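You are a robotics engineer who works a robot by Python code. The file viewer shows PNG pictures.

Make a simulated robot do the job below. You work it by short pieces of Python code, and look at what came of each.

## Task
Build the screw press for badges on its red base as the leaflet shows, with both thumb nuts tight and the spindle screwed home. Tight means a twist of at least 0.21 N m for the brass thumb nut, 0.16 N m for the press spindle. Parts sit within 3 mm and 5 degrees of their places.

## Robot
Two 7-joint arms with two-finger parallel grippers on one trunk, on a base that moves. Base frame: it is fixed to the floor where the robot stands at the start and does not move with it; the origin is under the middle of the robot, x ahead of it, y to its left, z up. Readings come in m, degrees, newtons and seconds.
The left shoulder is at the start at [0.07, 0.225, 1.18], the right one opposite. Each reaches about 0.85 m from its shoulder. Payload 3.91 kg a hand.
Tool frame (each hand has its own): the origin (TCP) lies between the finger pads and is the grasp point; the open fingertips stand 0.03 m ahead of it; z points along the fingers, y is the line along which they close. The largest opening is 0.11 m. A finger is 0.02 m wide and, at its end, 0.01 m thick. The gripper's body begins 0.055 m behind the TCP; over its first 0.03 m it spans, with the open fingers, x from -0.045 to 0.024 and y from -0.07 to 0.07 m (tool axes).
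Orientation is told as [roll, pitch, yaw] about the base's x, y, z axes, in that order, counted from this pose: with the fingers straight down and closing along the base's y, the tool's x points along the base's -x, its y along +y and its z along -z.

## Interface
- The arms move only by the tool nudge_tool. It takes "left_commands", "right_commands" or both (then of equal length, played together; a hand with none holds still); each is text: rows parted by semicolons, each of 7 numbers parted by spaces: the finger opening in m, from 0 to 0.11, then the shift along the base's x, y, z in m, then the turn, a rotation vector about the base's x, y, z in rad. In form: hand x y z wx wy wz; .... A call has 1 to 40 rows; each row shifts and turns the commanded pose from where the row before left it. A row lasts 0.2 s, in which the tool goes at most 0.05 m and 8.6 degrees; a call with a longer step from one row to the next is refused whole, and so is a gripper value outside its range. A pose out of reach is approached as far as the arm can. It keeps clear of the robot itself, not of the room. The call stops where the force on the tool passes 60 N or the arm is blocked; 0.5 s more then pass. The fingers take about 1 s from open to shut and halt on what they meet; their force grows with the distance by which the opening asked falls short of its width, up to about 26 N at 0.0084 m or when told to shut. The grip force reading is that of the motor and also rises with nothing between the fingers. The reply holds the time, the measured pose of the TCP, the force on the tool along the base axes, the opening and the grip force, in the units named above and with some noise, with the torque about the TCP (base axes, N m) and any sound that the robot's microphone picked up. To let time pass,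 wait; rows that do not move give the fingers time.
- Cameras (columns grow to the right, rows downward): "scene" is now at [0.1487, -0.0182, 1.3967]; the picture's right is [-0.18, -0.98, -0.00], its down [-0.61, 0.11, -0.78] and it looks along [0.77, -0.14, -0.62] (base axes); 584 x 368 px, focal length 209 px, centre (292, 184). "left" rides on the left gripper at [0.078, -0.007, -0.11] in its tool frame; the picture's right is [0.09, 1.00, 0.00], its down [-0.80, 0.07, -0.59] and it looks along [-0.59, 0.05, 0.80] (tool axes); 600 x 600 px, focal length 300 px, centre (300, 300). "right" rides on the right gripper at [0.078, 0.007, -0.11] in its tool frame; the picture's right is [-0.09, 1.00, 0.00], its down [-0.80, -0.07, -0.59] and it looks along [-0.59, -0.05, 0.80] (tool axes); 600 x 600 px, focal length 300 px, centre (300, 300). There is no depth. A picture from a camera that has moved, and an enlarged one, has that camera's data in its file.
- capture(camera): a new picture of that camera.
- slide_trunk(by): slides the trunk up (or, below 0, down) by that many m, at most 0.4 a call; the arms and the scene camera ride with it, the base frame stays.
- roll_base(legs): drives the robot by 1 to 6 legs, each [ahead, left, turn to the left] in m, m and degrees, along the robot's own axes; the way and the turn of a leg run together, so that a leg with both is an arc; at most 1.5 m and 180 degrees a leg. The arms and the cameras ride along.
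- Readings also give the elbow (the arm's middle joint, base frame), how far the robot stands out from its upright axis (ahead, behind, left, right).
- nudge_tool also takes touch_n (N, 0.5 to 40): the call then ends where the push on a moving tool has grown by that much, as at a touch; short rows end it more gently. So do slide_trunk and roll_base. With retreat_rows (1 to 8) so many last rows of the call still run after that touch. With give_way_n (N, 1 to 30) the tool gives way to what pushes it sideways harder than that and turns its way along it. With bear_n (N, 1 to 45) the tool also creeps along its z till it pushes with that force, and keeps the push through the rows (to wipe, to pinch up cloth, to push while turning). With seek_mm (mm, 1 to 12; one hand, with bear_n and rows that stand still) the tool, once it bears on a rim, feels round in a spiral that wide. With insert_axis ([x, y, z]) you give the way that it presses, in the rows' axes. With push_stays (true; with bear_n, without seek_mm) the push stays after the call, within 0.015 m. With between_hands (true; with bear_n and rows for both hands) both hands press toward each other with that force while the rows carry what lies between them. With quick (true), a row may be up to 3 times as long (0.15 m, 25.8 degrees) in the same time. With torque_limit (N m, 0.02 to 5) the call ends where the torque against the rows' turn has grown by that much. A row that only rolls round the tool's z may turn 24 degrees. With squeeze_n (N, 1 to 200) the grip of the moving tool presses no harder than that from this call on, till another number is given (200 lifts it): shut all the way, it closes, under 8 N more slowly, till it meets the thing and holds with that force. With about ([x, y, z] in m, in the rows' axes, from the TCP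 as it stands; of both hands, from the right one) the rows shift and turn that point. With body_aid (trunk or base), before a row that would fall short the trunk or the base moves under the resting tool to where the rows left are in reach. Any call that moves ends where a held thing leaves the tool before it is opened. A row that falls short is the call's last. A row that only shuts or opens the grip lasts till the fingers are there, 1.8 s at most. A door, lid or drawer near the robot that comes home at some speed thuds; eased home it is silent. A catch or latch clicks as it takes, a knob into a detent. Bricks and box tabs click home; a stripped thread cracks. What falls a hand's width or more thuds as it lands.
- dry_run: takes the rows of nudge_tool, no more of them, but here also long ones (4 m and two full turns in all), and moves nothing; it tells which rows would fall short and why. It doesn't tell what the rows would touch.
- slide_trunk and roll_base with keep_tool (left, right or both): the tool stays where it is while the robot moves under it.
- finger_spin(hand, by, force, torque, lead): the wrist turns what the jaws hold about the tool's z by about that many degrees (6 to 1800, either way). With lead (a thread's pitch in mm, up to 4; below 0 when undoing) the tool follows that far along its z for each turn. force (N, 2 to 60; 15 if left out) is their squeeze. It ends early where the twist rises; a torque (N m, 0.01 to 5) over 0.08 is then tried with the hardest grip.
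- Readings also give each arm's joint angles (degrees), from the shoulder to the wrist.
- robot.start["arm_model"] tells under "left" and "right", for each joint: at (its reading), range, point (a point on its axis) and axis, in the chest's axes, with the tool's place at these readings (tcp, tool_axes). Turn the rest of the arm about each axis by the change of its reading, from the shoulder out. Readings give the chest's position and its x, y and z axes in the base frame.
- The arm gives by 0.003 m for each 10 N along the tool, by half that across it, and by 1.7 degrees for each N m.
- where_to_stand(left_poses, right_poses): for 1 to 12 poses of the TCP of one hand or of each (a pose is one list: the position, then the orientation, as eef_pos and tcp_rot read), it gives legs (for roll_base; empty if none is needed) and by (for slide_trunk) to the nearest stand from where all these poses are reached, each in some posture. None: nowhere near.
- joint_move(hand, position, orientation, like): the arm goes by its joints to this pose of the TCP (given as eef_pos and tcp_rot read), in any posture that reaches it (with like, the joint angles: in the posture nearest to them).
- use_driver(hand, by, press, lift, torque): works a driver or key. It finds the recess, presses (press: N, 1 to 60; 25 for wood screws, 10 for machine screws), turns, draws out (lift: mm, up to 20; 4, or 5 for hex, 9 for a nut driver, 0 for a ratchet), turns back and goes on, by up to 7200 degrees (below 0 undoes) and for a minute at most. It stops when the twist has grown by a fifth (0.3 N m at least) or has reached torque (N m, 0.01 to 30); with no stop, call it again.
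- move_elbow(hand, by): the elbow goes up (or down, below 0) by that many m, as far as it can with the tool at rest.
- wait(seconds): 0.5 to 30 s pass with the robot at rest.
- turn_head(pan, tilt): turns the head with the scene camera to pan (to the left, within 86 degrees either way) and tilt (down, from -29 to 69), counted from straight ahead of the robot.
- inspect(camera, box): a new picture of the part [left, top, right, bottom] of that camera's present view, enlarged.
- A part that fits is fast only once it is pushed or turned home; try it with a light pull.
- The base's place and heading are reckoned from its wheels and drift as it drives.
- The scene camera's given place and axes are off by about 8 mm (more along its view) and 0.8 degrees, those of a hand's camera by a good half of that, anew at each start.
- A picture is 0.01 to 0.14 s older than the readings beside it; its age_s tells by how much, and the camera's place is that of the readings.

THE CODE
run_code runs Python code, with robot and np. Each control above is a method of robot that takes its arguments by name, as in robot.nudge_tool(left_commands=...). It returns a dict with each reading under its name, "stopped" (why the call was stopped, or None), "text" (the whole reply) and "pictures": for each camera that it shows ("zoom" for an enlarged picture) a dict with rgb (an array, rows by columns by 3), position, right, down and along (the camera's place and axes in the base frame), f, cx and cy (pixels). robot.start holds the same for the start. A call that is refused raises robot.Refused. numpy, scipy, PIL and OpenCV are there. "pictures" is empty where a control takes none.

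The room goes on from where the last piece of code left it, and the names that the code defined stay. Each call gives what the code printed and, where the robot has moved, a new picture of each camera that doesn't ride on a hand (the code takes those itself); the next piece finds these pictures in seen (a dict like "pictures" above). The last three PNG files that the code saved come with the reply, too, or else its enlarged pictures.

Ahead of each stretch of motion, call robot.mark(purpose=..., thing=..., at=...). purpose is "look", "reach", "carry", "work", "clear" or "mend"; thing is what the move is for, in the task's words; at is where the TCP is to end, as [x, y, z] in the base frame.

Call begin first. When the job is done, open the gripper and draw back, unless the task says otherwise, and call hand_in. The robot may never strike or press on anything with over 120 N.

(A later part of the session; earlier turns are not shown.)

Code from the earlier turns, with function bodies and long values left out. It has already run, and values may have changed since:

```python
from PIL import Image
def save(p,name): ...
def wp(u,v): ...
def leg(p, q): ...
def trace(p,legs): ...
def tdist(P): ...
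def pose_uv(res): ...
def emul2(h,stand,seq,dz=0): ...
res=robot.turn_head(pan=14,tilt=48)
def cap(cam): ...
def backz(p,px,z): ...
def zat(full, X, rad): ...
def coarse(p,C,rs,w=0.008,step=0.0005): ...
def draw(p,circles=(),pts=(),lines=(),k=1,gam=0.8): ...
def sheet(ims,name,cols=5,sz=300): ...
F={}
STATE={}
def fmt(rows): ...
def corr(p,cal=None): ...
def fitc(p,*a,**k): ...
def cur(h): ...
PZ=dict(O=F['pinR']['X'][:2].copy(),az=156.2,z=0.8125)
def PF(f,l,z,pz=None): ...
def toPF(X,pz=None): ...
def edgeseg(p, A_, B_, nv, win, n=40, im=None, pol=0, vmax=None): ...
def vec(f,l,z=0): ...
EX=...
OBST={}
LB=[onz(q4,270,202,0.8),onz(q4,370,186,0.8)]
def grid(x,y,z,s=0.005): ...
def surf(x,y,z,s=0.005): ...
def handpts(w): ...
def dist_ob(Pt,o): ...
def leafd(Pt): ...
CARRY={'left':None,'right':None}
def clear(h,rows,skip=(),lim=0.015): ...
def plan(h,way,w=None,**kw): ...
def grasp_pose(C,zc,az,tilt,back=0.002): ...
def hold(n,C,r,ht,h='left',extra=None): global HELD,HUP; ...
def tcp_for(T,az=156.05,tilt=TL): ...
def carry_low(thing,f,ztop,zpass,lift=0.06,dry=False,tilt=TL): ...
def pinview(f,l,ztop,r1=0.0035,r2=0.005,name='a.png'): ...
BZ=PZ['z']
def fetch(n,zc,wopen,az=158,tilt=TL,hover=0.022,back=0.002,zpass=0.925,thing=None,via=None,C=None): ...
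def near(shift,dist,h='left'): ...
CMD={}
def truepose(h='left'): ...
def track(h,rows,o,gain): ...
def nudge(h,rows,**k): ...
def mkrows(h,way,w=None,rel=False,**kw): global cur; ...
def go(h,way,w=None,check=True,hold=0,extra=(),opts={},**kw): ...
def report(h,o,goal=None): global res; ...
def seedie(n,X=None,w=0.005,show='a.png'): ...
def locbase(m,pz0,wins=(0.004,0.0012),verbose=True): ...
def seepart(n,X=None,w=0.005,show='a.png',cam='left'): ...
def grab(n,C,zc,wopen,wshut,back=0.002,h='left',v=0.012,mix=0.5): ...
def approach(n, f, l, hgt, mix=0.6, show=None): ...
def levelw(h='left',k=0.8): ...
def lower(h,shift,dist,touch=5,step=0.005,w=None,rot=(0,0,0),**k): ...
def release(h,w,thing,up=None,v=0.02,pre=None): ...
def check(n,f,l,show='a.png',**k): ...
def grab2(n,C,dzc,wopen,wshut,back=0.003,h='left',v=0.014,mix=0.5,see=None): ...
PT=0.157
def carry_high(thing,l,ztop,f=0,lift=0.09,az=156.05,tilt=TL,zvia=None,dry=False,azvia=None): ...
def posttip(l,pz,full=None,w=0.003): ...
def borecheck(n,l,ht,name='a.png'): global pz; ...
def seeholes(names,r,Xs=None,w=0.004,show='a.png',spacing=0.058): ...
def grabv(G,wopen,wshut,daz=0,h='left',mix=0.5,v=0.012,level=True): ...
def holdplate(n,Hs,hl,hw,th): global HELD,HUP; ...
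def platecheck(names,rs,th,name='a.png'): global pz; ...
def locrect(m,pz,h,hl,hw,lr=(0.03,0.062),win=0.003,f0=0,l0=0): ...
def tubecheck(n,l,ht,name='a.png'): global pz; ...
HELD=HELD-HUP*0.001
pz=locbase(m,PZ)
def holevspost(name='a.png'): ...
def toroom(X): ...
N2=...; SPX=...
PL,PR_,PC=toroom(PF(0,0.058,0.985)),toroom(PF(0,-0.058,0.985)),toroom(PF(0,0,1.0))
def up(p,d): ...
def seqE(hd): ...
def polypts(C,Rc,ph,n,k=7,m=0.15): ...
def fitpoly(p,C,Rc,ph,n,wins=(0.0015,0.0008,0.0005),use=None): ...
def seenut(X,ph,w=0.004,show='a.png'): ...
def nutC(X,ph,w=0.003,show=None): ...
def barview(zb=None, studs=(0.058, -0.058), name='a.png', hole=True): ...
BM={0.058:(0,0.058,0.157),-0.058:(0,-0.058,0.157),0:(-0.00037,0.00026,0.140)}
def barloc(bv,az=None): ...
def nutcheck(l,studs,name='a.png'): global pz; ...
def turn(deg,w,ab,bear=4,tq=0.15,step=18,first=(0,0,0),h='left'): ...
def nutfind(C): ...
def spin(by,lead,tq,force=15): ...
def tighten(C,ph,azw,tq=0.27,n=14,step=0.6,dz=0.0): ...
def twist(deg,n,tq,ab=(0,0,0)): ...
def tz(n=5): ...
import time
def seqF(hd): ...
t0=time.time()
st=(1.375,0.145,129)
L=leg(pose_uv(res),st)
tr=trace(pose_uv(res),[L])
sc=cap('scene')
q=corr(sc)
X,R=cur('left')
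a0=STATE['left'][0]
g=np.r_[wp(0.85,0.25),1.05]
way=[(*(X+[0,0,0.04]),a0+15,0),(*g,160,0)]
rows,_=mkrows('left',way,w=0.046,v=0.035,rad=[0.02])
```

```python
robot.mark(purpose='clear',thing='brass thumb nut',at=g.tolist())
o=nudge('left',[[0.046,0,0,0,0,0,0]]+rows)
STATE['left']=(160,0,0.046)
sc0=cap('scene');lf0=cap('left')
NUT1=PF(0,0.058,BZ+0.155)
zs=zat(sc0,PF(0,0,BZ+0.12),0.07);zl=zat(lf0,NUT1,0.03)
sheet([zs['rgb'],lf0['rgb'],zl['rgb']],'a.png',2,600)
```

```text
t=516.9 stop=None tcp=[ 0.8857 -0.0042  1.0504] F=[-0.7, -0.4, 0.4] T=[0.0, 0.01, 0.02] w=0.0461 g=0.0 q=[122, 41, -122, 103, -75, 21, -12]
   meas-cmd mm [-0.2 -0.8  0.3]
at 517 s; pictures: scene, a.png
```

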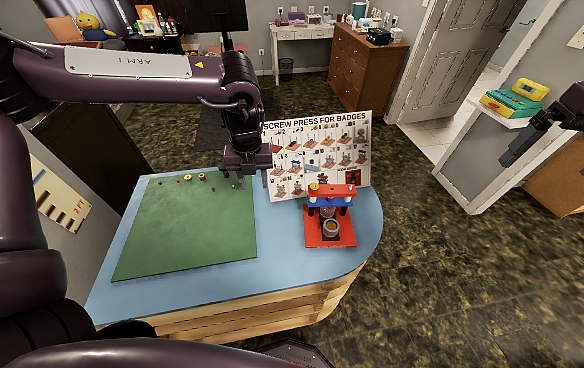

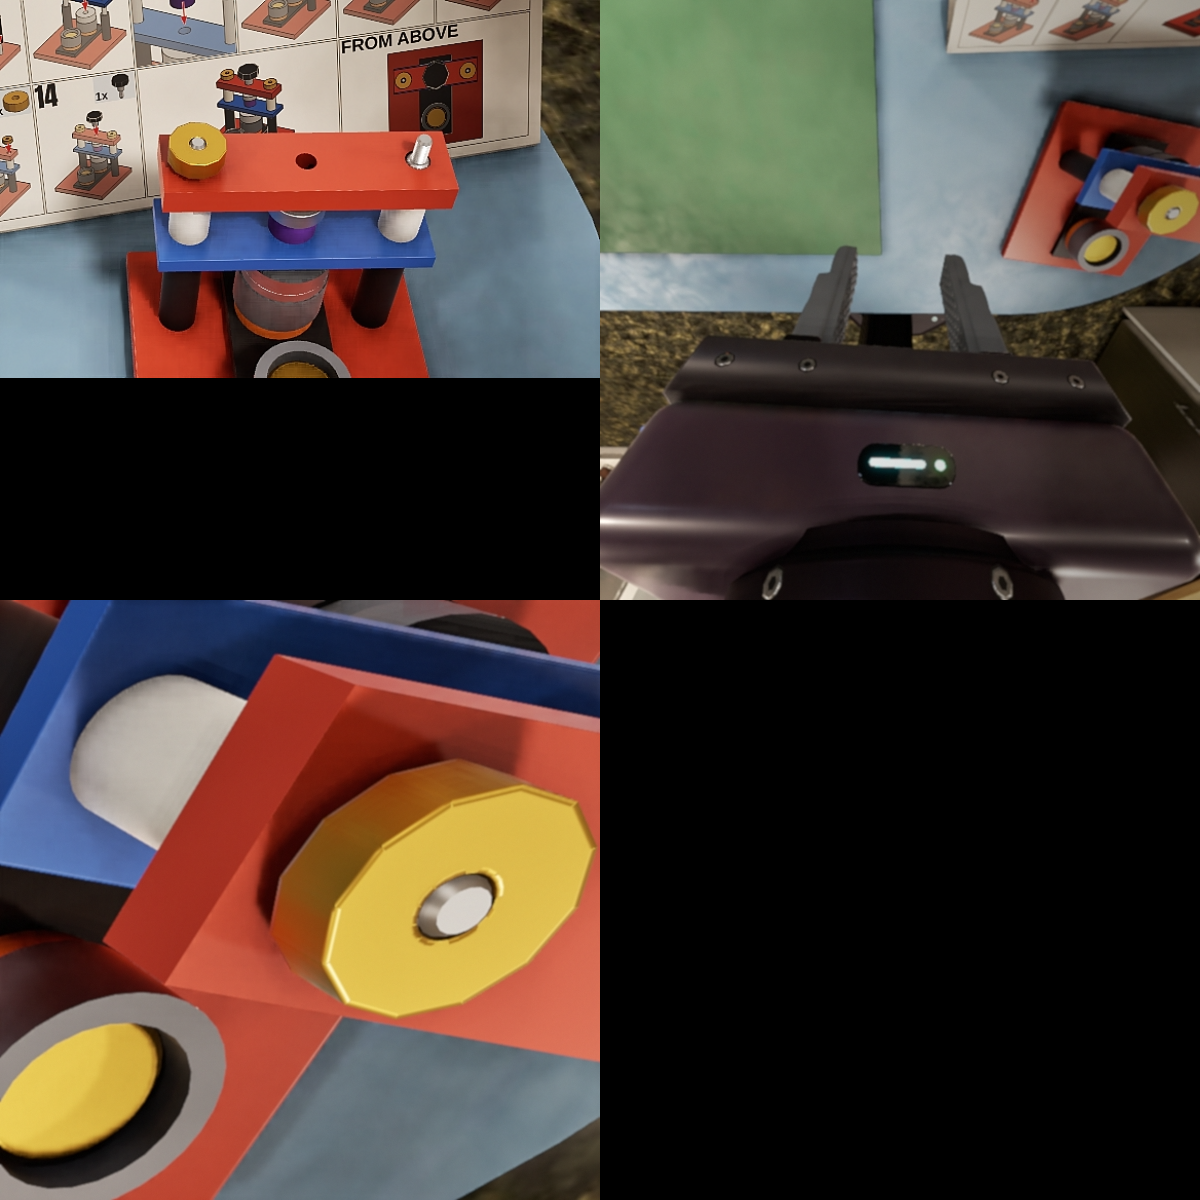

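```python
print(F['nut2'] if not isinstance(F['nut2'],dict) else {k:v for k,v in F['nut2'].items() if k in('C','r','X')},EX['spindle'],OBST['nut2'],OBST['spindle'],OBST['redP'],OBST['peg3'],OBST['holder2'],LB)
NUT2=np.array([0.5342,-0.2104,0.822])
def scmarks(full,T=None):
    out={};ims=[]
    for n,(X,r) in dict(nut2=(NUT2,0.0147),nut1=(PF(0,0.058,BZ+0.155),0.0147),hole=(PF(0,0,BZ+0.140),0.0054)).items():
        p=zat(full,X,0.025)
        try:
            C=coarse(p,X,[r],0.012);o_=fitc(p,C,r,(0.0012,0.0006));out[n]=o_['C'];ims.append(draw(p,[(o_['C'],o_['r'])]));print(n,np.round((o_['C']-X)*1000,1),round(o_['r']*1000,2),round(o_['fr'],2))
        except Exception as e: print(n,e);ims.append(p['rgb'])
    return out,ims
m0,ims0=scmarks(sc0)
st=(1.377,0.145,131.5);L=leg(pose_uv(res),st);print(L)
xy0=res['robot x, y, heading']
robot.mark(purpose='reach',thing='second brass thumb nut',at=(NUT2+[0,0,0.02]).tolist())
o=robot.roll_base(legs=[L]);report('left',o);print(pose_uv(o))
o=robot.turn_head(pan=38,tilt=45);res=o
sc1=cap('scene');m1,ims1=scmarks(sc1);sheet(ims0+ims1,'a.png',3,400)
```

```text
{'X': array([ 0.5344, -0.2102,  0.822 ])} [ 0.5822 -0.0585  0.8688] ('c', array([ 0.5344, -0.2102]), 0.0147, np.float64(0.8219656965098701)) ('c', array([ 0.5822, -0.0585]), 0.024, 0.8716) ('b', array([0.9413, 0.2249]), 66.05, 0.075, 0.02, 0.9568) ('c', array([ 0.5308, -0.253 ]), 0.005, 0.8221) ('c', array([ 0.557 , -0.1563]), 0.012, 0.8291000000000001) [array([0.7888, 0.0614, 0.8   ]), array([0.8885, 0.4755, 0.8   ])]
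nut2 [0.9 0.3 0. ] 14.56 0.97
nut1 [-0.6  0.7  0. ] 14.75 0.98
hole [-0.9  0.4  0. ] 5.45 1.0
[-0.059292990405543915, 0.0877976246710972, -25.900000000000006]
t=519.0 stop=None tcp=[0.9715 0.1104 1.0499] F=[0.1, 0.7, -0.3] T=[0.02, 0.02, 0.03] w=0.0461 g=0.0 q=[122, 40, -122, 103, -75, 21, -12]
(np.float64(1.3745682963808294), np.float64(0.1544346094135129), 130.9)
nut2 [0.6 1.5 0. ] 14.57 0.98
nut1 [-0.5  1.8  0. ] 14.72 0.97
hole [-0.8  1.6  0. ] 5.43 1.0
at 520 s; pictures: scene, a.png
```

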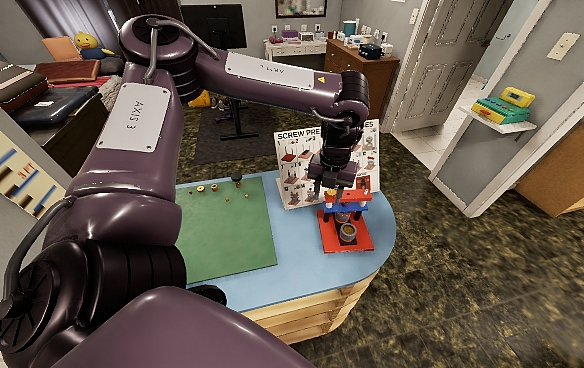

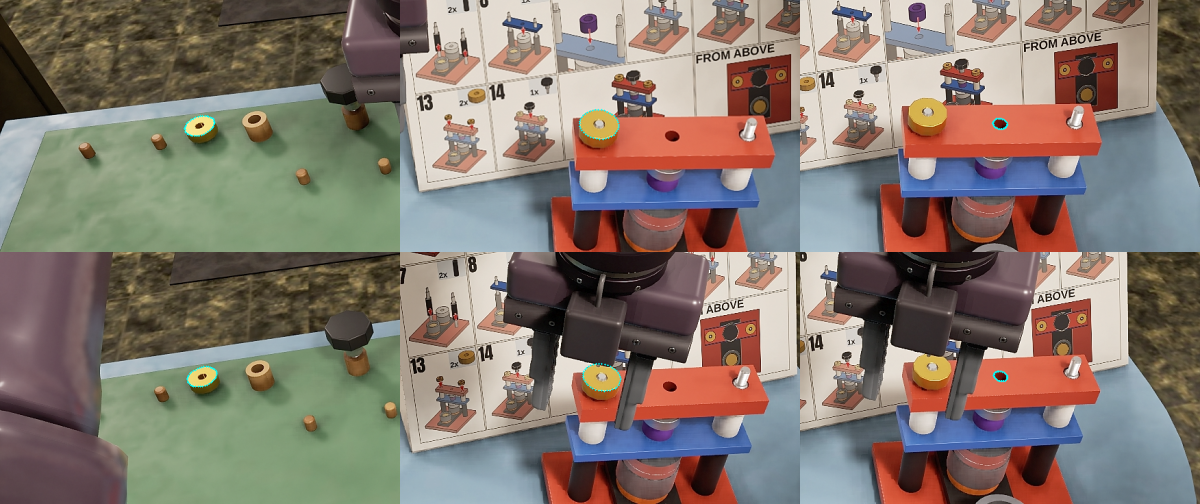

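```python
d=np.array([0.0,0.0012])
PZ['O']=PZ['O']+d;NUT2=NUT2+np.r_[d,0];EX['spindle']=EX['spindle']+np.r_[d,0];LB=[b+np.r_[d,0] for b in LB]
for k,v in list(OBST.items()):
    try: OBST[k]=(v[0],v[1]+d,*v[2:])
    except Exception as e: print(k,v)
OBST['nut1P']=('c',PF(0,0.058,0)[:2],0.0151,BZ+0.157)
X,R=cur('left');STATE['left']=(np.degrees(np.arctan2(R[1,0],R[0,0])),0,0.046);CMD['left']=[X,R];print(X,STATE)
X2,R2=cur('right');CMD['right']=[X2,R2];STATE['right']=(STATE['right'][0]-26.5,0,0.11)
H=NUT2+[0,0,0.0211+0.04]
way=[(0.80,-0.06,1.02,140,0),(0.62,-0.19,0.93,145,0),(*(H+[0,0,0.012]),145.1,0),(*H,145.1,0)]
plan('left',way,w=0.042,v=0.04,rad=[0.08,0.05,0.01])
```

```text
[0.9713 0.1108 1.0495] {'left': (np.float64(133.92208105375232), 0, 0.046), 'right': (-39.30000000000001, 0, 0.11)}
17 rows; near: {} left hand would fall short: row 8, 9, 10 (row 8: joint 3, 5 at its end (1 is at the shoulder); short by 0.019 m and 0.0 degrees; another posture of the arm reaches the last pose; with body_aid the robot looks for a place from which the rows are in reach)
at 520 s; pictures: scene
```

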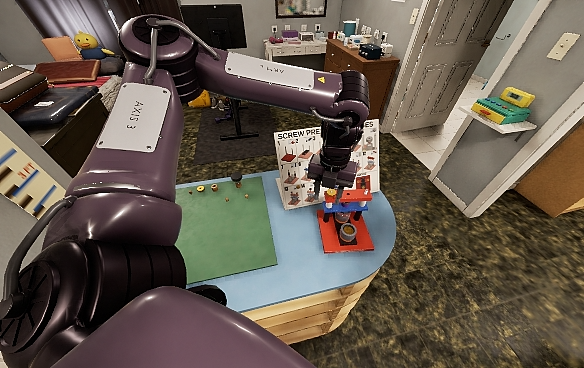

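```python
for v1,v2 in [((0.82,-0.01,0.98),(0.64,-0.15,0.91)),((0.85,0.0,0.97),(0.64,-0.15,0.90)),((0.82,-0.01,0.96),(0.62,-0.17,0.90)),((0.86,0.02,0.99),(0.68,-0.11,0.91))]:
    way=[(*v1,138,0),(*v2,143,0),(*(H+[0,0,0.008]),145.1,0),(*H,145.1,0)]
    rows,_=mkrows('left',way,w=0.042,v=0.04,rad=[0.08,0.05,0.007]);print(len(rows),clear('left',rows,lim=0.04),robot.dry_run(left_commands=fmt(rows))['text'][:160])
```

```text
17 {'nut2': (np.float64(31.6), 16), 'peg3': (np.float64(31.7), 16), 'holder2': (np.float64(28.0), 16)} every row is in reach
17 {'nut2': (np.float64(31.6), 16), 'peg3': (np.float64(31.7), 16), 'holder2': (np.float64(28.0), 16)} every row is in reach
17 {'nut2': (np.float64(31.6), 16), 'peg3': (np.float64(31.7), 16), 'holder2': (np.float64(28.0), 16)} every row is in reach
17 {'nut2': (np.float64(31.6), 16), 'peg3': (np.float64(31.7), 16), 'holder2': (np.float64(28.0), 16)} every row is in reach
at 520 s; pictures: scene
```

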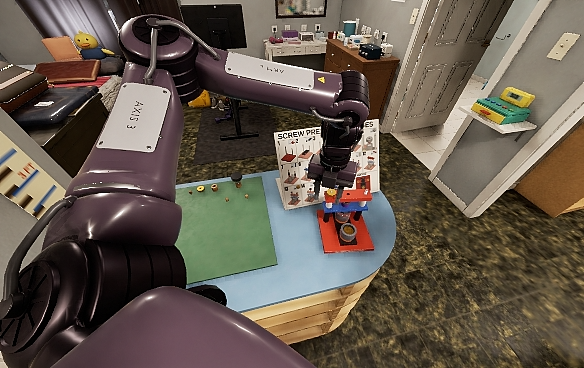

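```python
way=[(0.82,-0.01,0.98,138,0),(0.64,-0.15,0.91,143,0),(*(H+[0,0,0.008]),145.1,0),(*H,145.1,0)]
robot.mark(purpose='reach',thing='second brass thumb nut',at=(NUT2+[0,0,0.0211]).tolist())
go('left',way,w=0.042,v=0.04,rad=[0.08,0.05,0.007])
C2,ph2=nutC(NUT2,10.1,w=0.005,show='a.png');X,R=cur('left');print((C2-X)*1000,np.degrees(R[:2,2]))
fullS=cap('left')
```

```text
t=524.3 stop=None tcp=[ 0.5314 -0.2132  0.883 ] rot_err=[ 0.09 -0.36 -0.08] F=[0.2, -0.4, 0.6] T=[0.0, 0.0, 0.0] w=0.0422 g=0.2 q=[78, 59, -136, 17, -58, 50, -84]
   meas-cmd mm [-2.7 -3.8 -0.1]
nut d mm [ 1.85 -0.28  0.  ] R 14.93 ph 10.1 fr 1.0 hole [ 0.26 -0.1   0.  ] 4.3 1.0
   top [ 0.5362 -0.2096  0.8216] dz -0.44
[  4.8395   3.6021 -61.4164] [0.3632 0.088 ]
at 524 s; pictures: scene, a.png
```

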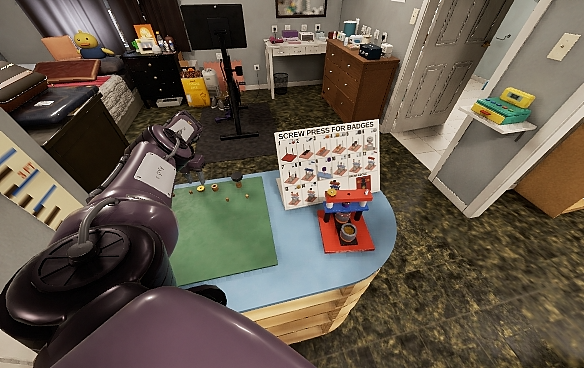

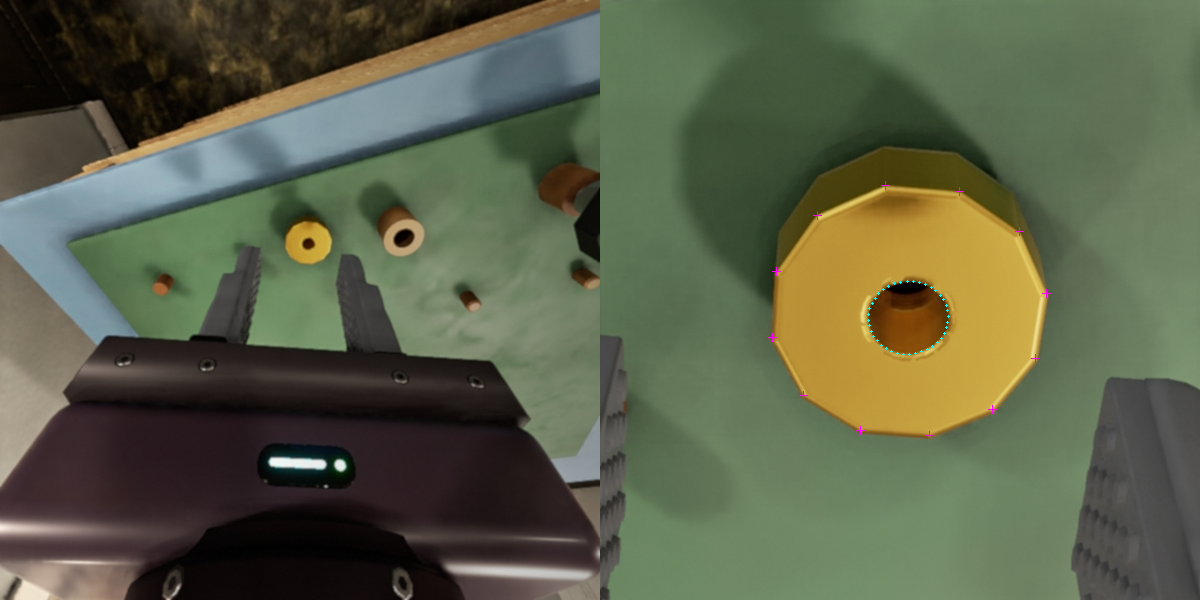

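```python
G=C2+[0,0,0.0211];X,R=cur('left');d=G-X
print(robot.dry_run(left_commands=fmt([[0.042,*(d+[0,0,-0.004]),0,0,0]]))['text'])
OBST['nut2']=('c',C2[:2],0.0147,C2[2])
if 'every row' in robot.dry_run(left_commands=fmt([[0.042,*d,0,0,0]]))['text']:
    grabv(G,0.042,None,mix=0.3)
    C2b,ph2=nutC(C2,ph2,w=0.003,show='a.png');X,R=cur('left');print('in tool',R.T@(C2b-X)*1000,(C2b-X)*1000,np.degrees(R[:2,2]))
```

```text
every row is in reach
near {'nut2': (5.0, 4), 'mat': (5.4, 4), 'peg3': (5.3, 3)}
t=526.6 stop=None tcp=[ 0.5359 -0.2067  0.8433] F=[0.0, -1.1, -0.4] T=[0.01, -0.01, 0.0] w=0.0422 g=0.0 q=[71, 58, -131, 17, -52, 48, -79]
   meas-cmd mm [-1.7  0.1  0.5]
nut d mm [-0.92  0.08  0.  ] R 15.06 ph 9.8 fr 0.92 hole [ 0.22 -0.15  0.  ] 4.37 0.93
   top [ 0.5349 -0.2092  0.8224] dz 0.85
in tool [-0.5993 -2.5787 20.9435] [ -1.049   -2.4696 -20.9389] [-0.1564 -0.0408]
at 527 s; pictures: scene, a.png
```

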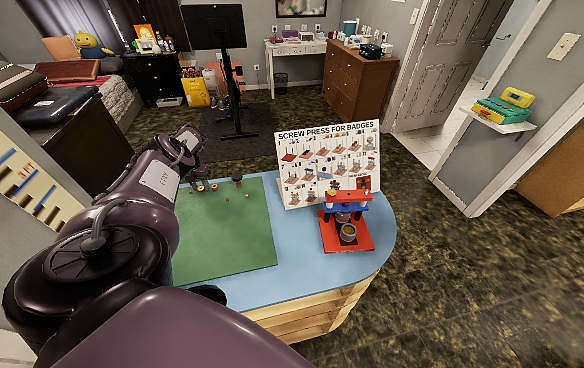

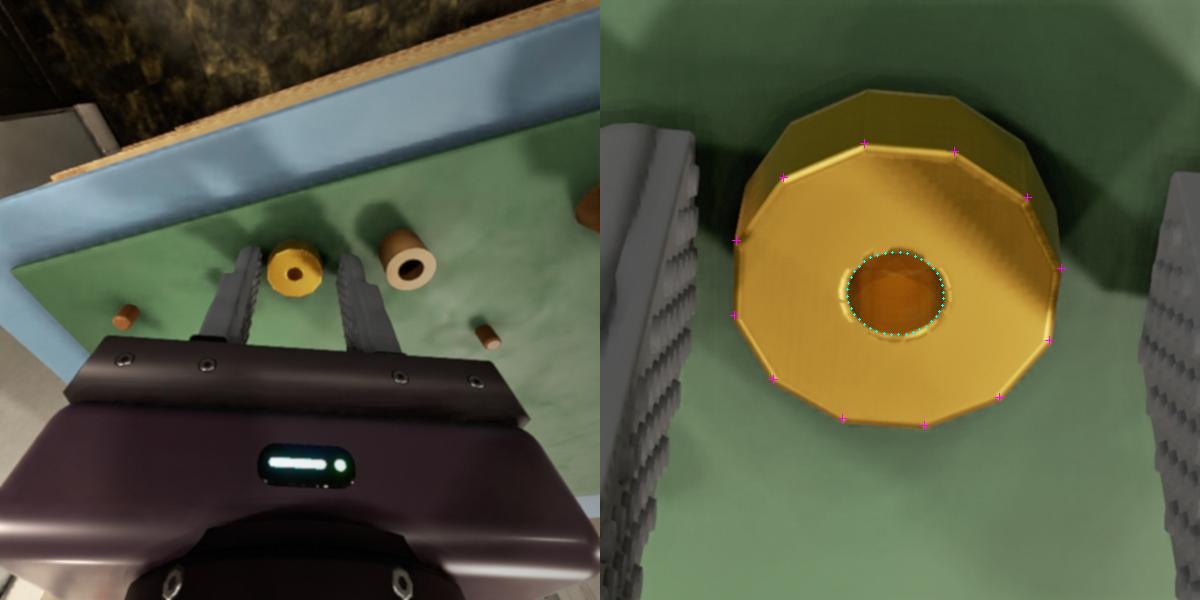

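```python
sh=(C2b-X)*[1,1,0]*0.9
o=nudge('left',[[0.042,*sh,0,0,0],[0.02,0,0,0,0,0,0],[0.02,0,0,0,0,0,0]])
C2c,ph2=nutC(C2b,ph2,w=0.003,show='a.png');X,R=cur('left');hold('nut2',C2c,0.0151,0.015)
print(BM,PT,pz)
```

```text
t=527.6 stop=None tcp=[ 0.5359 -0.2072  0.8429] F=[0.3, -0.2, 0.3] T=[-0.04, 0.04, -0.02] w=0.029 g=22.5 q=[71, 58, -132, 17, -51, 49, -78]
   meas-cmd mm [-0.6  1.5 -0. ]
nut d mm [0.61 2.31 0.  ] R 14.93 ph 10.4 fr 0.88 hole [ 0.21 -0.1   0.  ] 4.36 0.92
   top [ 0.5357 -0.207   0.822 ] dz -0.38
held [ 0.29  0.08 20.84]
{0.058: (0, 0.058, 0.157), -0.058: (0, -0.058, 0.157), 0: (-0.00037, 0.00026, 0.14)} 0.157 {'O': array([0.9423, 0.2255]), 'az': np.float64(156.09807399328176), 'z': np.float64(0.8157346884608563)}
at 528 s; pictures: scene, a.png
```

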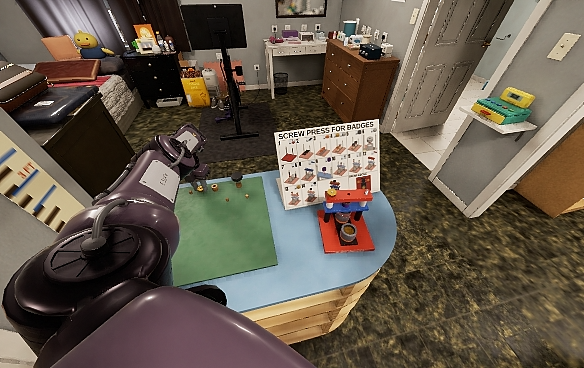

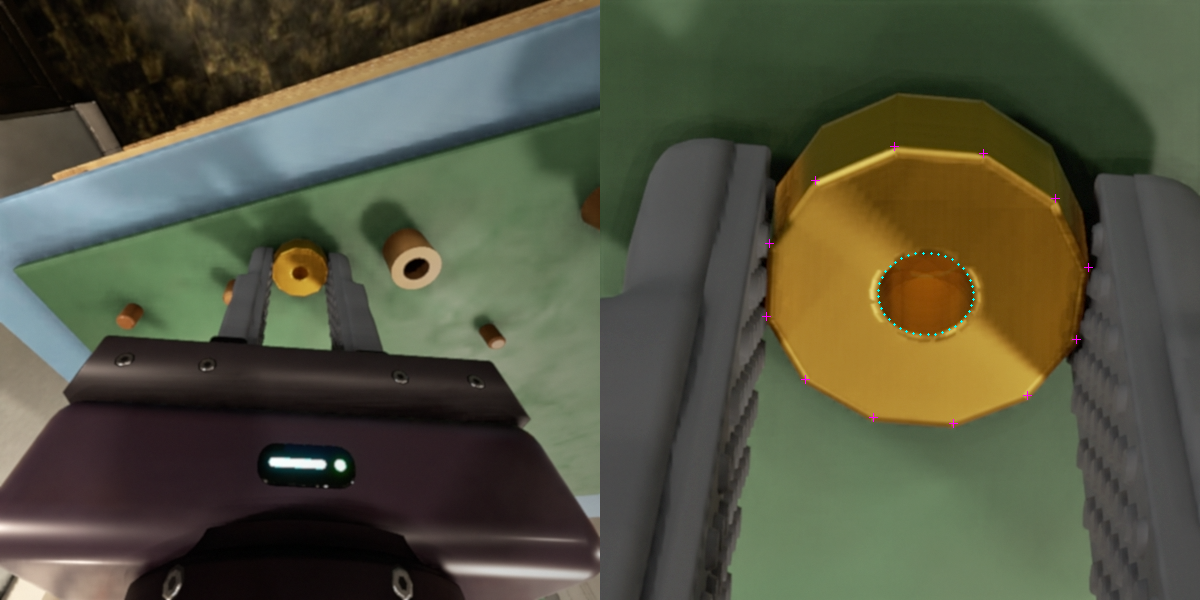

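```python
X,R=cur('left');AZ=145.1
g=tcp_for(PF(0,-0.058,BZ+PT+0.034+0.015),AZ,0);print(g)
way=[(*(X+[0,0,0.05]),AZ,0),(0.66,-0.13,0.915,AZ,0),(0.85,0.01,0.99,AZ,0),(0.95,0.15,1.045,AZ,0),(*g,AZ,0)]
kw=dict(w=0.02,v=0.035,rad=[0.03,0.06,0.06,0.05])
rows,_=mkrows('left',way,**kw);nr=clear('left',rows,lim=0.025);t=robot.dry_run(left_commands=fmt(rows))['text'];print(len(rows),nr,t)
if 'every row' in t and all(a>6 or b<2 for a,b in nr.values()):
    robot.mark(purpose='carry',thing='second brass thumb nut',at=(g-[0,0,0.045]).tolist());go('left',way,**kw)
    e=nutcheck(-0.058,(0.058,-0.058))
```

```text
[0.965  0.2789 1.0436]
24 {'mat': (np.float64(3.9), 0), 'peg3': (np.float64(13.3), 0), 'holder2': (np.float64(18.0), 1)} every row is in reach
t=533.6 stop=None tcp=[0.9656 0.2771 1.0432] rot_err=[ 0.14  0.24 -0.21] F=[-0.3, -0.4, -0.8] T=[0.01, 0.0, 0.0] w=0.029 g=22.7 q=[108, 8, -126, 49, -76, 35, -19]
   meas-cmd mm [ 0.5 -1.7 -0.4]
0.058 [ -0.51  57.91 973.8 ] 3.03 0.93
-0.058 [ -0.46 -58.32 973.8 ] 3.02 1.0
0 [ -1.03   0.65 956.8 ] 5.5 1.0
bar [-0.42 -0.11  0.29] 156.07 res [ 0.3  3.1  0.5  3.9 -0.8 -6.9  0.2  0.1]
nut bottom - stud tip [-0.67  1.49 33.79] tool lean [-0.24  0.14] cmd-true [ 0.8 -1.4  0.7]
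at 534 s; pictures: scene, a.png
```

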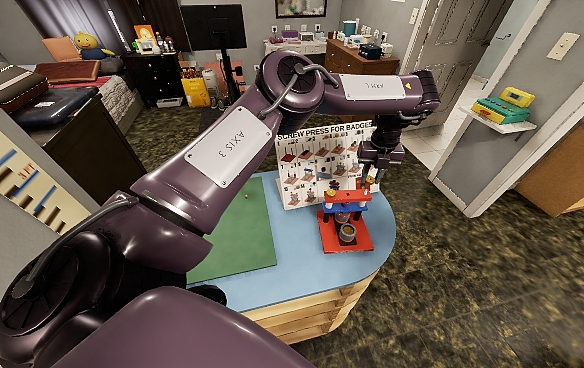

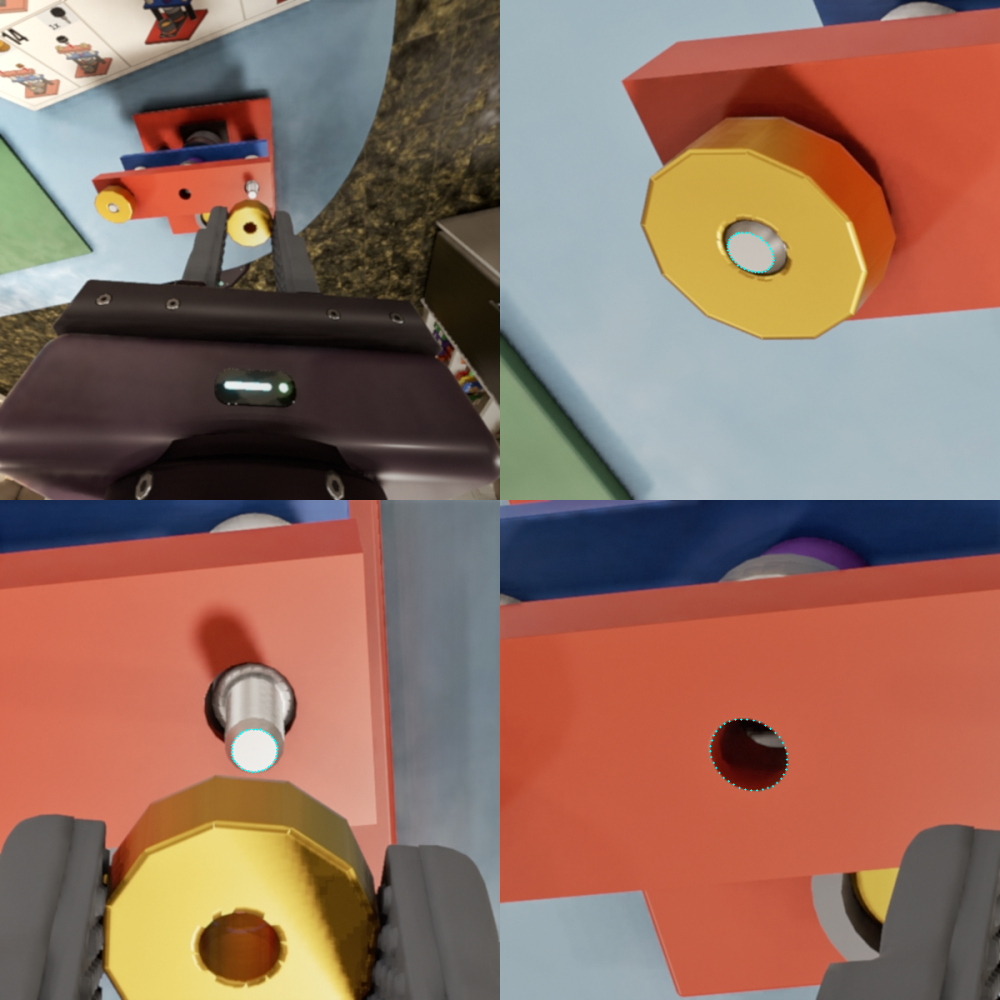

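```python
BM[0]=(-0.00055,0.00085,0.14)
X,R=cur('left');Cn,phn=nutC(X+R@HELD,10.1,w=0.002,show=None);print('held now',np.round(R.T@(Cn-X)*1000,2))
e=nutcheck(-0.058,(0.058,-0.058),name=None)
ct=toPF(np.r_[PZ['O'],0]+CMD['left'][0]-truepose()[0])
sh=-vec(e[0]+0.4*ct[0],e[1]+0.4*ct[1],0)
near(sh,e[2]-0.003)
e=nutcheck(-0.058,(0.058,))
```

```text
nut d mm [ 0.38 -0.44  0.  ] R 14.62 ph 9.9 fr 0.93 hole [0.21 0.24 0.  ] 4.62 0.8
   top [0.9674 0.2759 1.0191] dz -3.26
held now [-2.27  0.09 24.08]
0.058 [ -0.51  57.92 973.8 ] 3.03 0.93
-0.058 [ -0.46 -58.32 973.8 ] 3.02 1.0
0 [ -1.03   0.65 956.8 ] 5.5 1.0
bar [-0.33 -0.33  0.37] 156.07 res [-0.   0.  -0.   0.1  0.1 -0.1  0.3  0.2]
nut bottom - stud tip [-0.77  1.71 33.72] tool lean [-0.24  0.14] cmd-true [ 0.9 -1.7  0.8]
t=534.7 stop=None tcp=[0.9652 0.2787 1.012 ] F=[0.5, 0.0, -0.1] T=[0.01, 0.01, -0.01] w=0.029 g=22.8 q=[105, 7, -126, 48, -73, 33, -19]
   meas-cmd mm [ 0.1 -0.9 -0.7]
0.058 [ -0.9   57.66 973.8 ] 2.99 0.96
0 [ -1.54   0.99 956.8 ] 5.48 0.99
bar [-1.53  0.58 -1.13] 156.02 res [-0.   0.1  0.  -0.1 -0.9 -0.2]
nut bottom - stud tip [ 1.51 -0.64  4.03] tool lean [-0.25  0.25] cmd-true [-1.  -0.2 -0.4]
at 535 s; pictures: scene, a.png
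```

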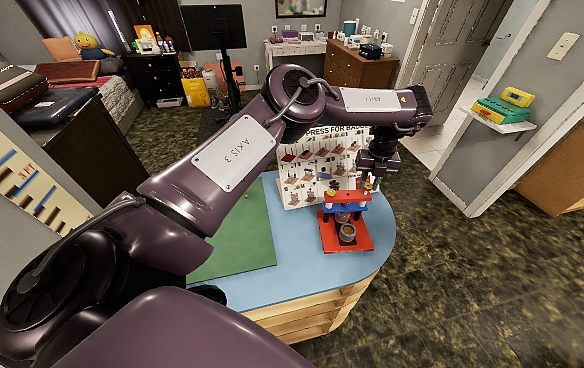

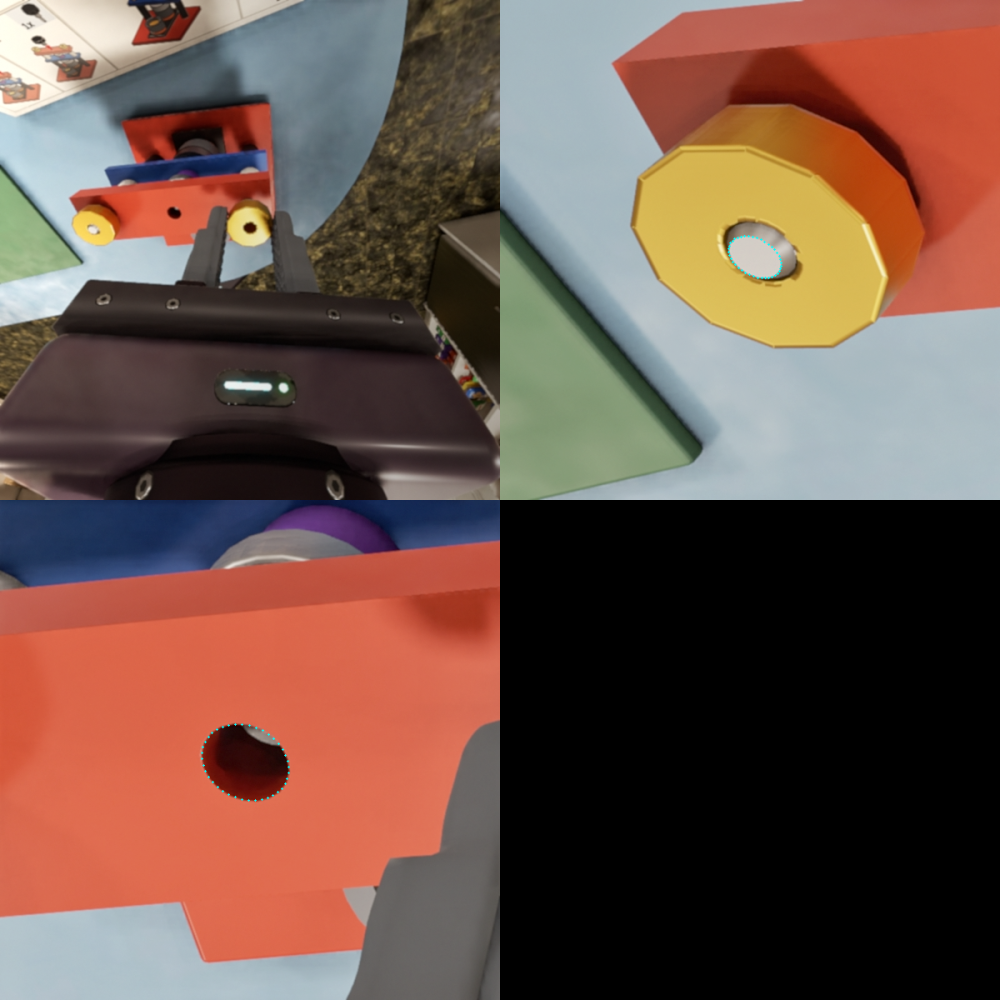

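```python
X,R=cur('left');full=cap('left');Cx=X+R@HELD;p=zat(full,Cx,0.022)
for r0 in (0.0151,0.0149):
    o_=fitpoly(p,Cx,r0,10.1,12);print(np.round(R.T@(o_['C']-Cx)*1000,2),round(o_['R']*1000,2),round(o_['ph'],1),o_['fr'])
Image.fromarray(np.hstack([draw(p,[(Cx,0.0043)],pts=polypts(Cx,0.015,10.1,12,2,0)[0][::2]),p['rgb']])).save('a.png')
sc=cap('scene');save(zat(sc,Cx-[0,0,0.015],0.02),'b.png')
```

```text
[0.15 0.11 0.  ] 14.86 10.2 0.8214285714285714
[0.14 0.14 0.  ] 14.84 9.9 0.8452380952380952
at 535 s; pictures: a.png, b.png
```

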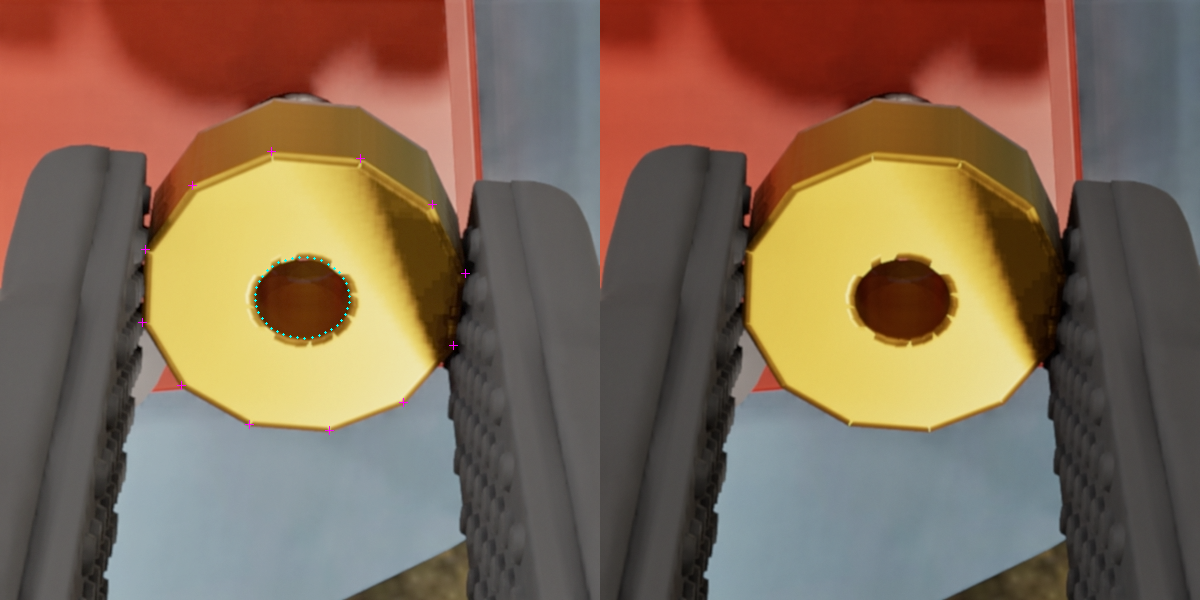

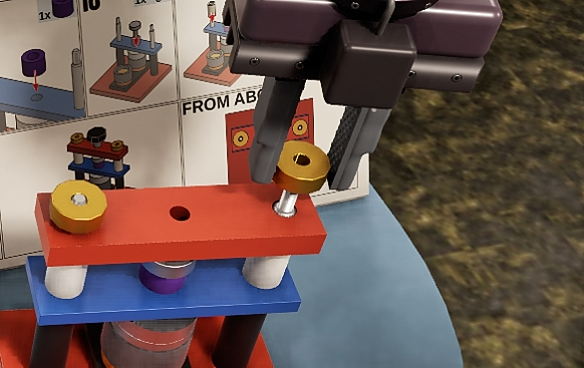

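```python
def baredges(pz_,full=None,segs=None):
    full=full or cap('left');a=np.radians(pz_['az']);ef=np.array([np.cos(a),np.sin(a),0]);el=np.array([-np.sin(a),np.cos(a),0]);z=pz_['z']+0.140;out={};ims=[]
    segs=segs or dict(bL=((0.02,0.045),(0.02,0.07),ef,0),bM=((0.02,-0.015),(0.02,0.015),ef,0),bR=((0.02,-0.07),(0.02,-0.045),ef,0),fM=((-0.02,0.012),(-0.02,0.035),-ef,0),l=((0.005,0.075),(0.017,0.075),el,1),r=((0.004,-0.075),(0.017,-0.075),-el,1))
    for k,(A_,B_,nv,i) in segs.items():
        A3,B3=PF(*A_,z,pz_),PF(*B_,z,pz_);p=zat(full,(A3+B3)/2,0.018);E,ok,_,_=edgeseg(p,A3,B3,nv,0.0022,30);v=[toPF(x,pz_)[i] for x in E[ok]];out[k]=(round(np.median(v)*1000,2),round(np.std(v)*1000,2));ims.append(draw(p,[],pts=E[ok][::3]))
    print(out);sheet(ims,'a.png',3,400);return out
_=baredges(pz)
```

```text
{'bL': (np.float64(19.77), np.float64(0.04)), 'bM': (np.float64(19.46), np.float64(0.05)), 'bR': (np.float64(19.2), np.float64(0.05)), 'fM': (np.float64(-20.4), np.float64(0.08)), 'l': (np.float64(76.08), np.float64(0.21)), 'r': (np.float64(-74.55), np.float64(0.98))}
at 535 s; pictures: a.png
```

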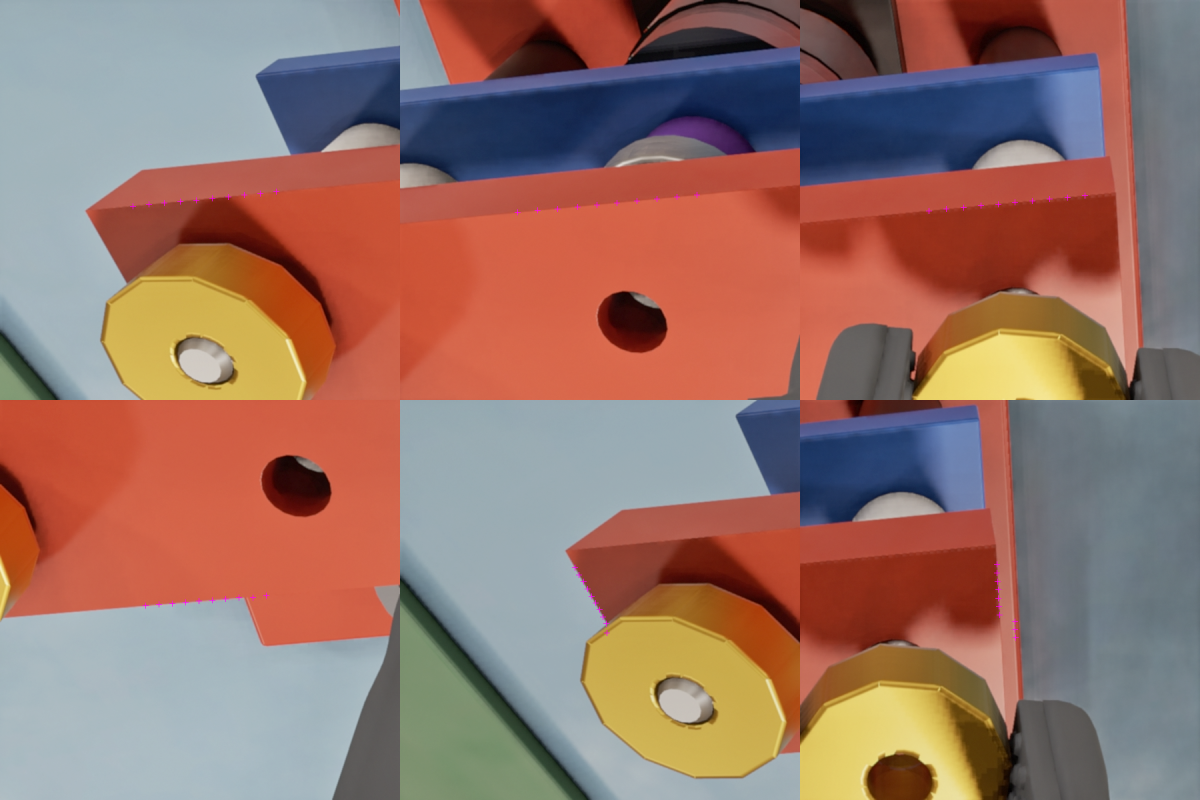

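```python
sh=-vec(0.0011,-0.0005,0)
o=lower('left',sh,0.018,touch=4,step=0.003,rot=levelw())
e=nutcheck(-0.058,(0.058,))
```

```text
t=536.4 stop=None tcp=[0.9655 0.2775 0.9974] F=[0.8, -2.4, 1.5] T=[-0.08, -0.03, -0.02] w=0.029 g=22.2 q=[103, 7, -126, 47, -72, 33, -19]
   meas-cmd mm [-0.4 -1.2  2.7]
   moved mm [  0.2  -1.2 -14.7]
0.058 [ -0.83  59.06 973.8 ] 3.01 0.97
0 [ -1.36   2.02 956.8 ] 5.5 0.91
bar [-0.93  1.26 -0.22] 156.07 res [ 0.1 -0.  -0.1  0.  -0.2  0.2]
nut bottom - stud tip [ -0.13  -0.16 -11.54] tool lean [ 0.05 -0.17] cmd-true [-0.8 -0.  -2.9]
at 536 s; pictures: scene, a.png
```

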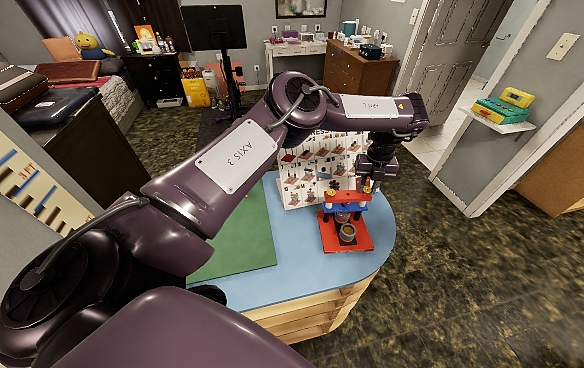

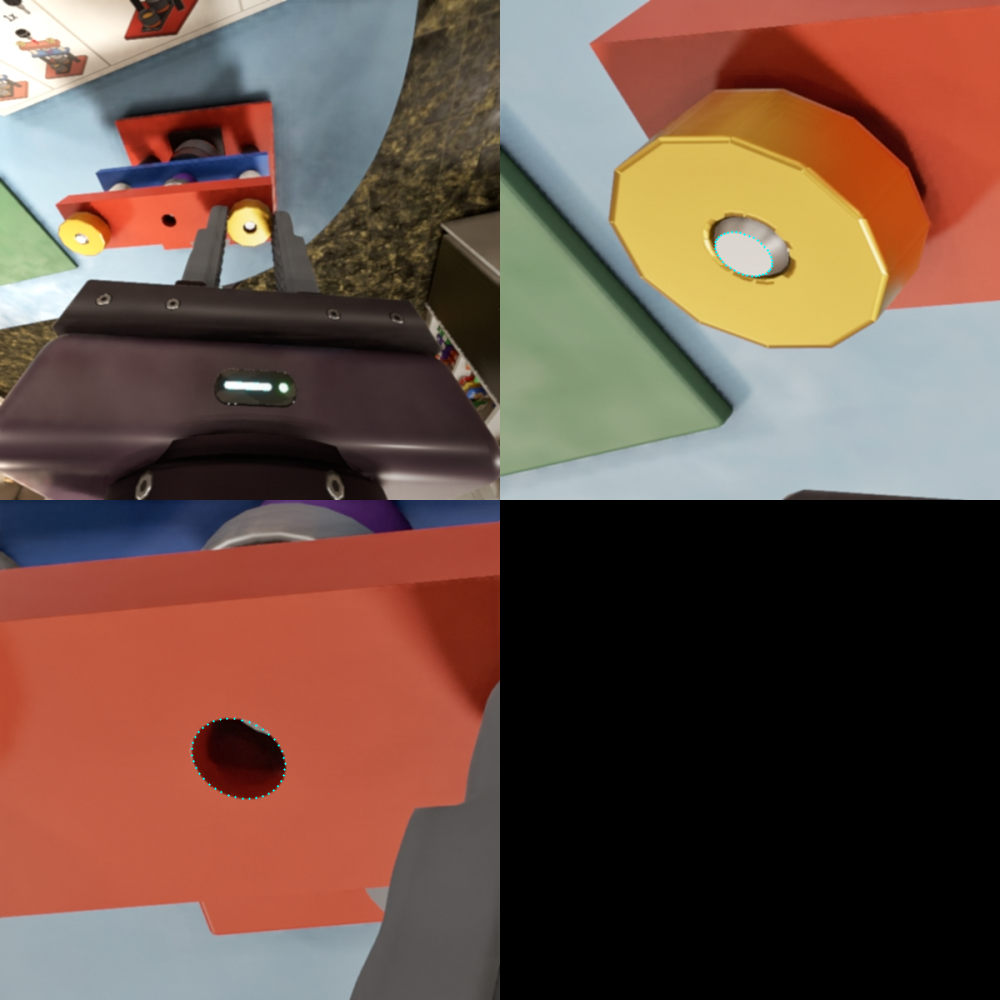

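```python
X,R=cur('left');Cs=X+R@HELD;CARRY['left']=None
robot.mark(purpose='work',thing='second brass thumb nut',at=(X-[0,0,0.005]).tolist())
o=spin(1800,1.25,0.3);print(o['stopped'])
X,R=cur('left');Ch,phh=nutfind(Cs-[0,0,0.003]);print('descent',(Ch-Cs)*1000,phh,'in tool',R.T@(Ch-X)*1000,STATE)
```

```text
t=598.6 stop=None tcp=[0.965  0.2783 0.9959] F=[-0.2, 0.1, 0.0] T=[-0.02, -0.01, 0.0] w=0.0449 g=0.1 q=[111, 4, -145, 58, -52, 44, -152]
    {'fingers rolled': 1050.0, 'strokes': 7}
['fingers rolled: 1050.0', 'strokes: 7']
None
nut d mm [0.01 0.01 0.  ] R 14.99 ph 10.1 fr 0.82 hole [-0.05 -0.05  0.  ] 4.3 0.99
   top [0.9648 0.2787 0.9737] dz 0.2
descent [-0.4383  0.9814 -2.7985] 10.125274372044744 in tool [ 0.0016 -0.2935 22.1733] {'left': (np.float64(-5.686521632970016), 0, 0.0449), 'right': (-65.80000000000001, 0, 0.11)}
at 599 s; pictures: scene, a.png
```

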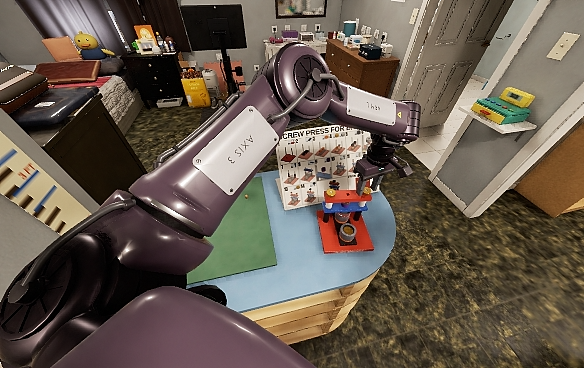

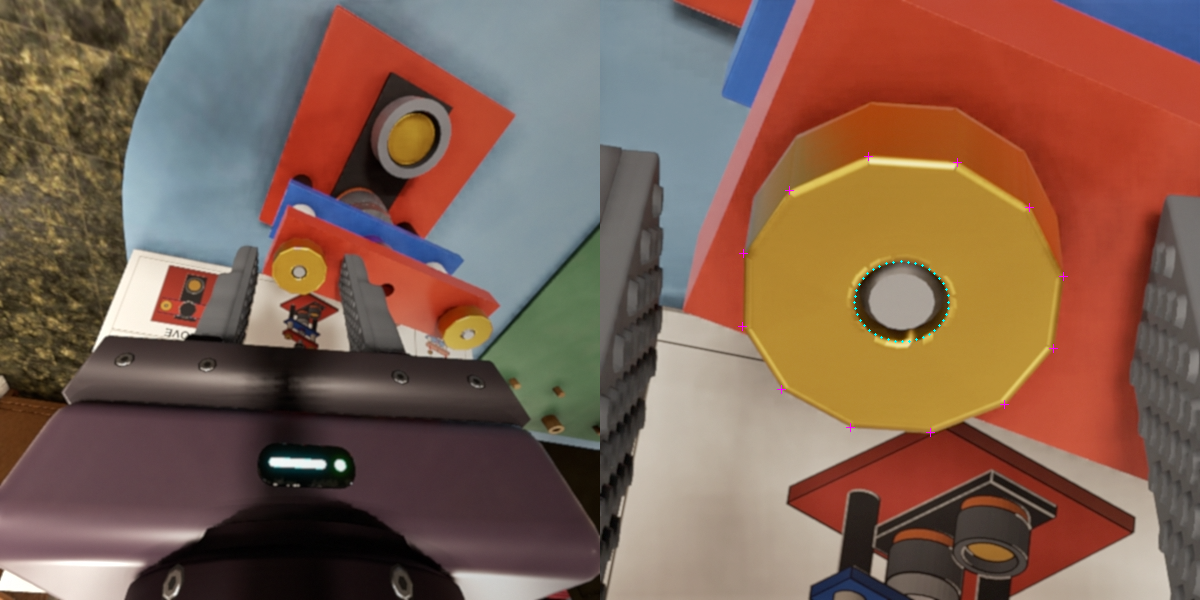

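```python
print(o['left_eef_pos'])
o=spin(1080,1.25,0.3);print(o['stopped'],o['left_eef_pos'])
X,R=cur('left');Ci,phi=nutfind(Ch-[0,0,0.0015]);print('descent',(Ci-Ch)*1000,phi,'in tool',R.T@(Ci-X)*1000,STATE)
```

```text
[0.9657, 0.2789, 0.9959]
t=645.8 stop=it turns too hard, or the strokes slip, at about 0.25 N m tcp=[0.9651 0.2793 0.997 ] F=[0.0, 0.0, 0.9] T=[0.0, 0.0, 0.01] w=0.0449 g=0.0 q=[102, 7, -124, 46, -74, 31, -94]
    {'fingers rolled': 452.0, 'strokes': 5}
['fingers rolled: 452.0', 'strokes: 5', 'stopped: it turns too hard, or the strokes slip, at about 0.25 N m']
it turns too hard, or the strokes slip, at about 0.25 N m [0.966, 0.2801, 0.9957]
nut d mm [-0.01 -0.    0.  ] R 15.08 ph 5.2 fr 0.93 hole [ 0.2  -0.05  0.  ] 4.11 0.97
   top [0.9648 0.2786 0.9733] dz 1.04
descent [-0.0208 -0.0903 -0.464 ] 5.21230540327041 in tool [-0.7196  0.0458 23.7393] {'left': (np.float64(70.82029088992623), 0, 0.0449), 'right': (-65.80000000000001, 0, 0.11)}
at 646 s; pictures: scene, a.png
```

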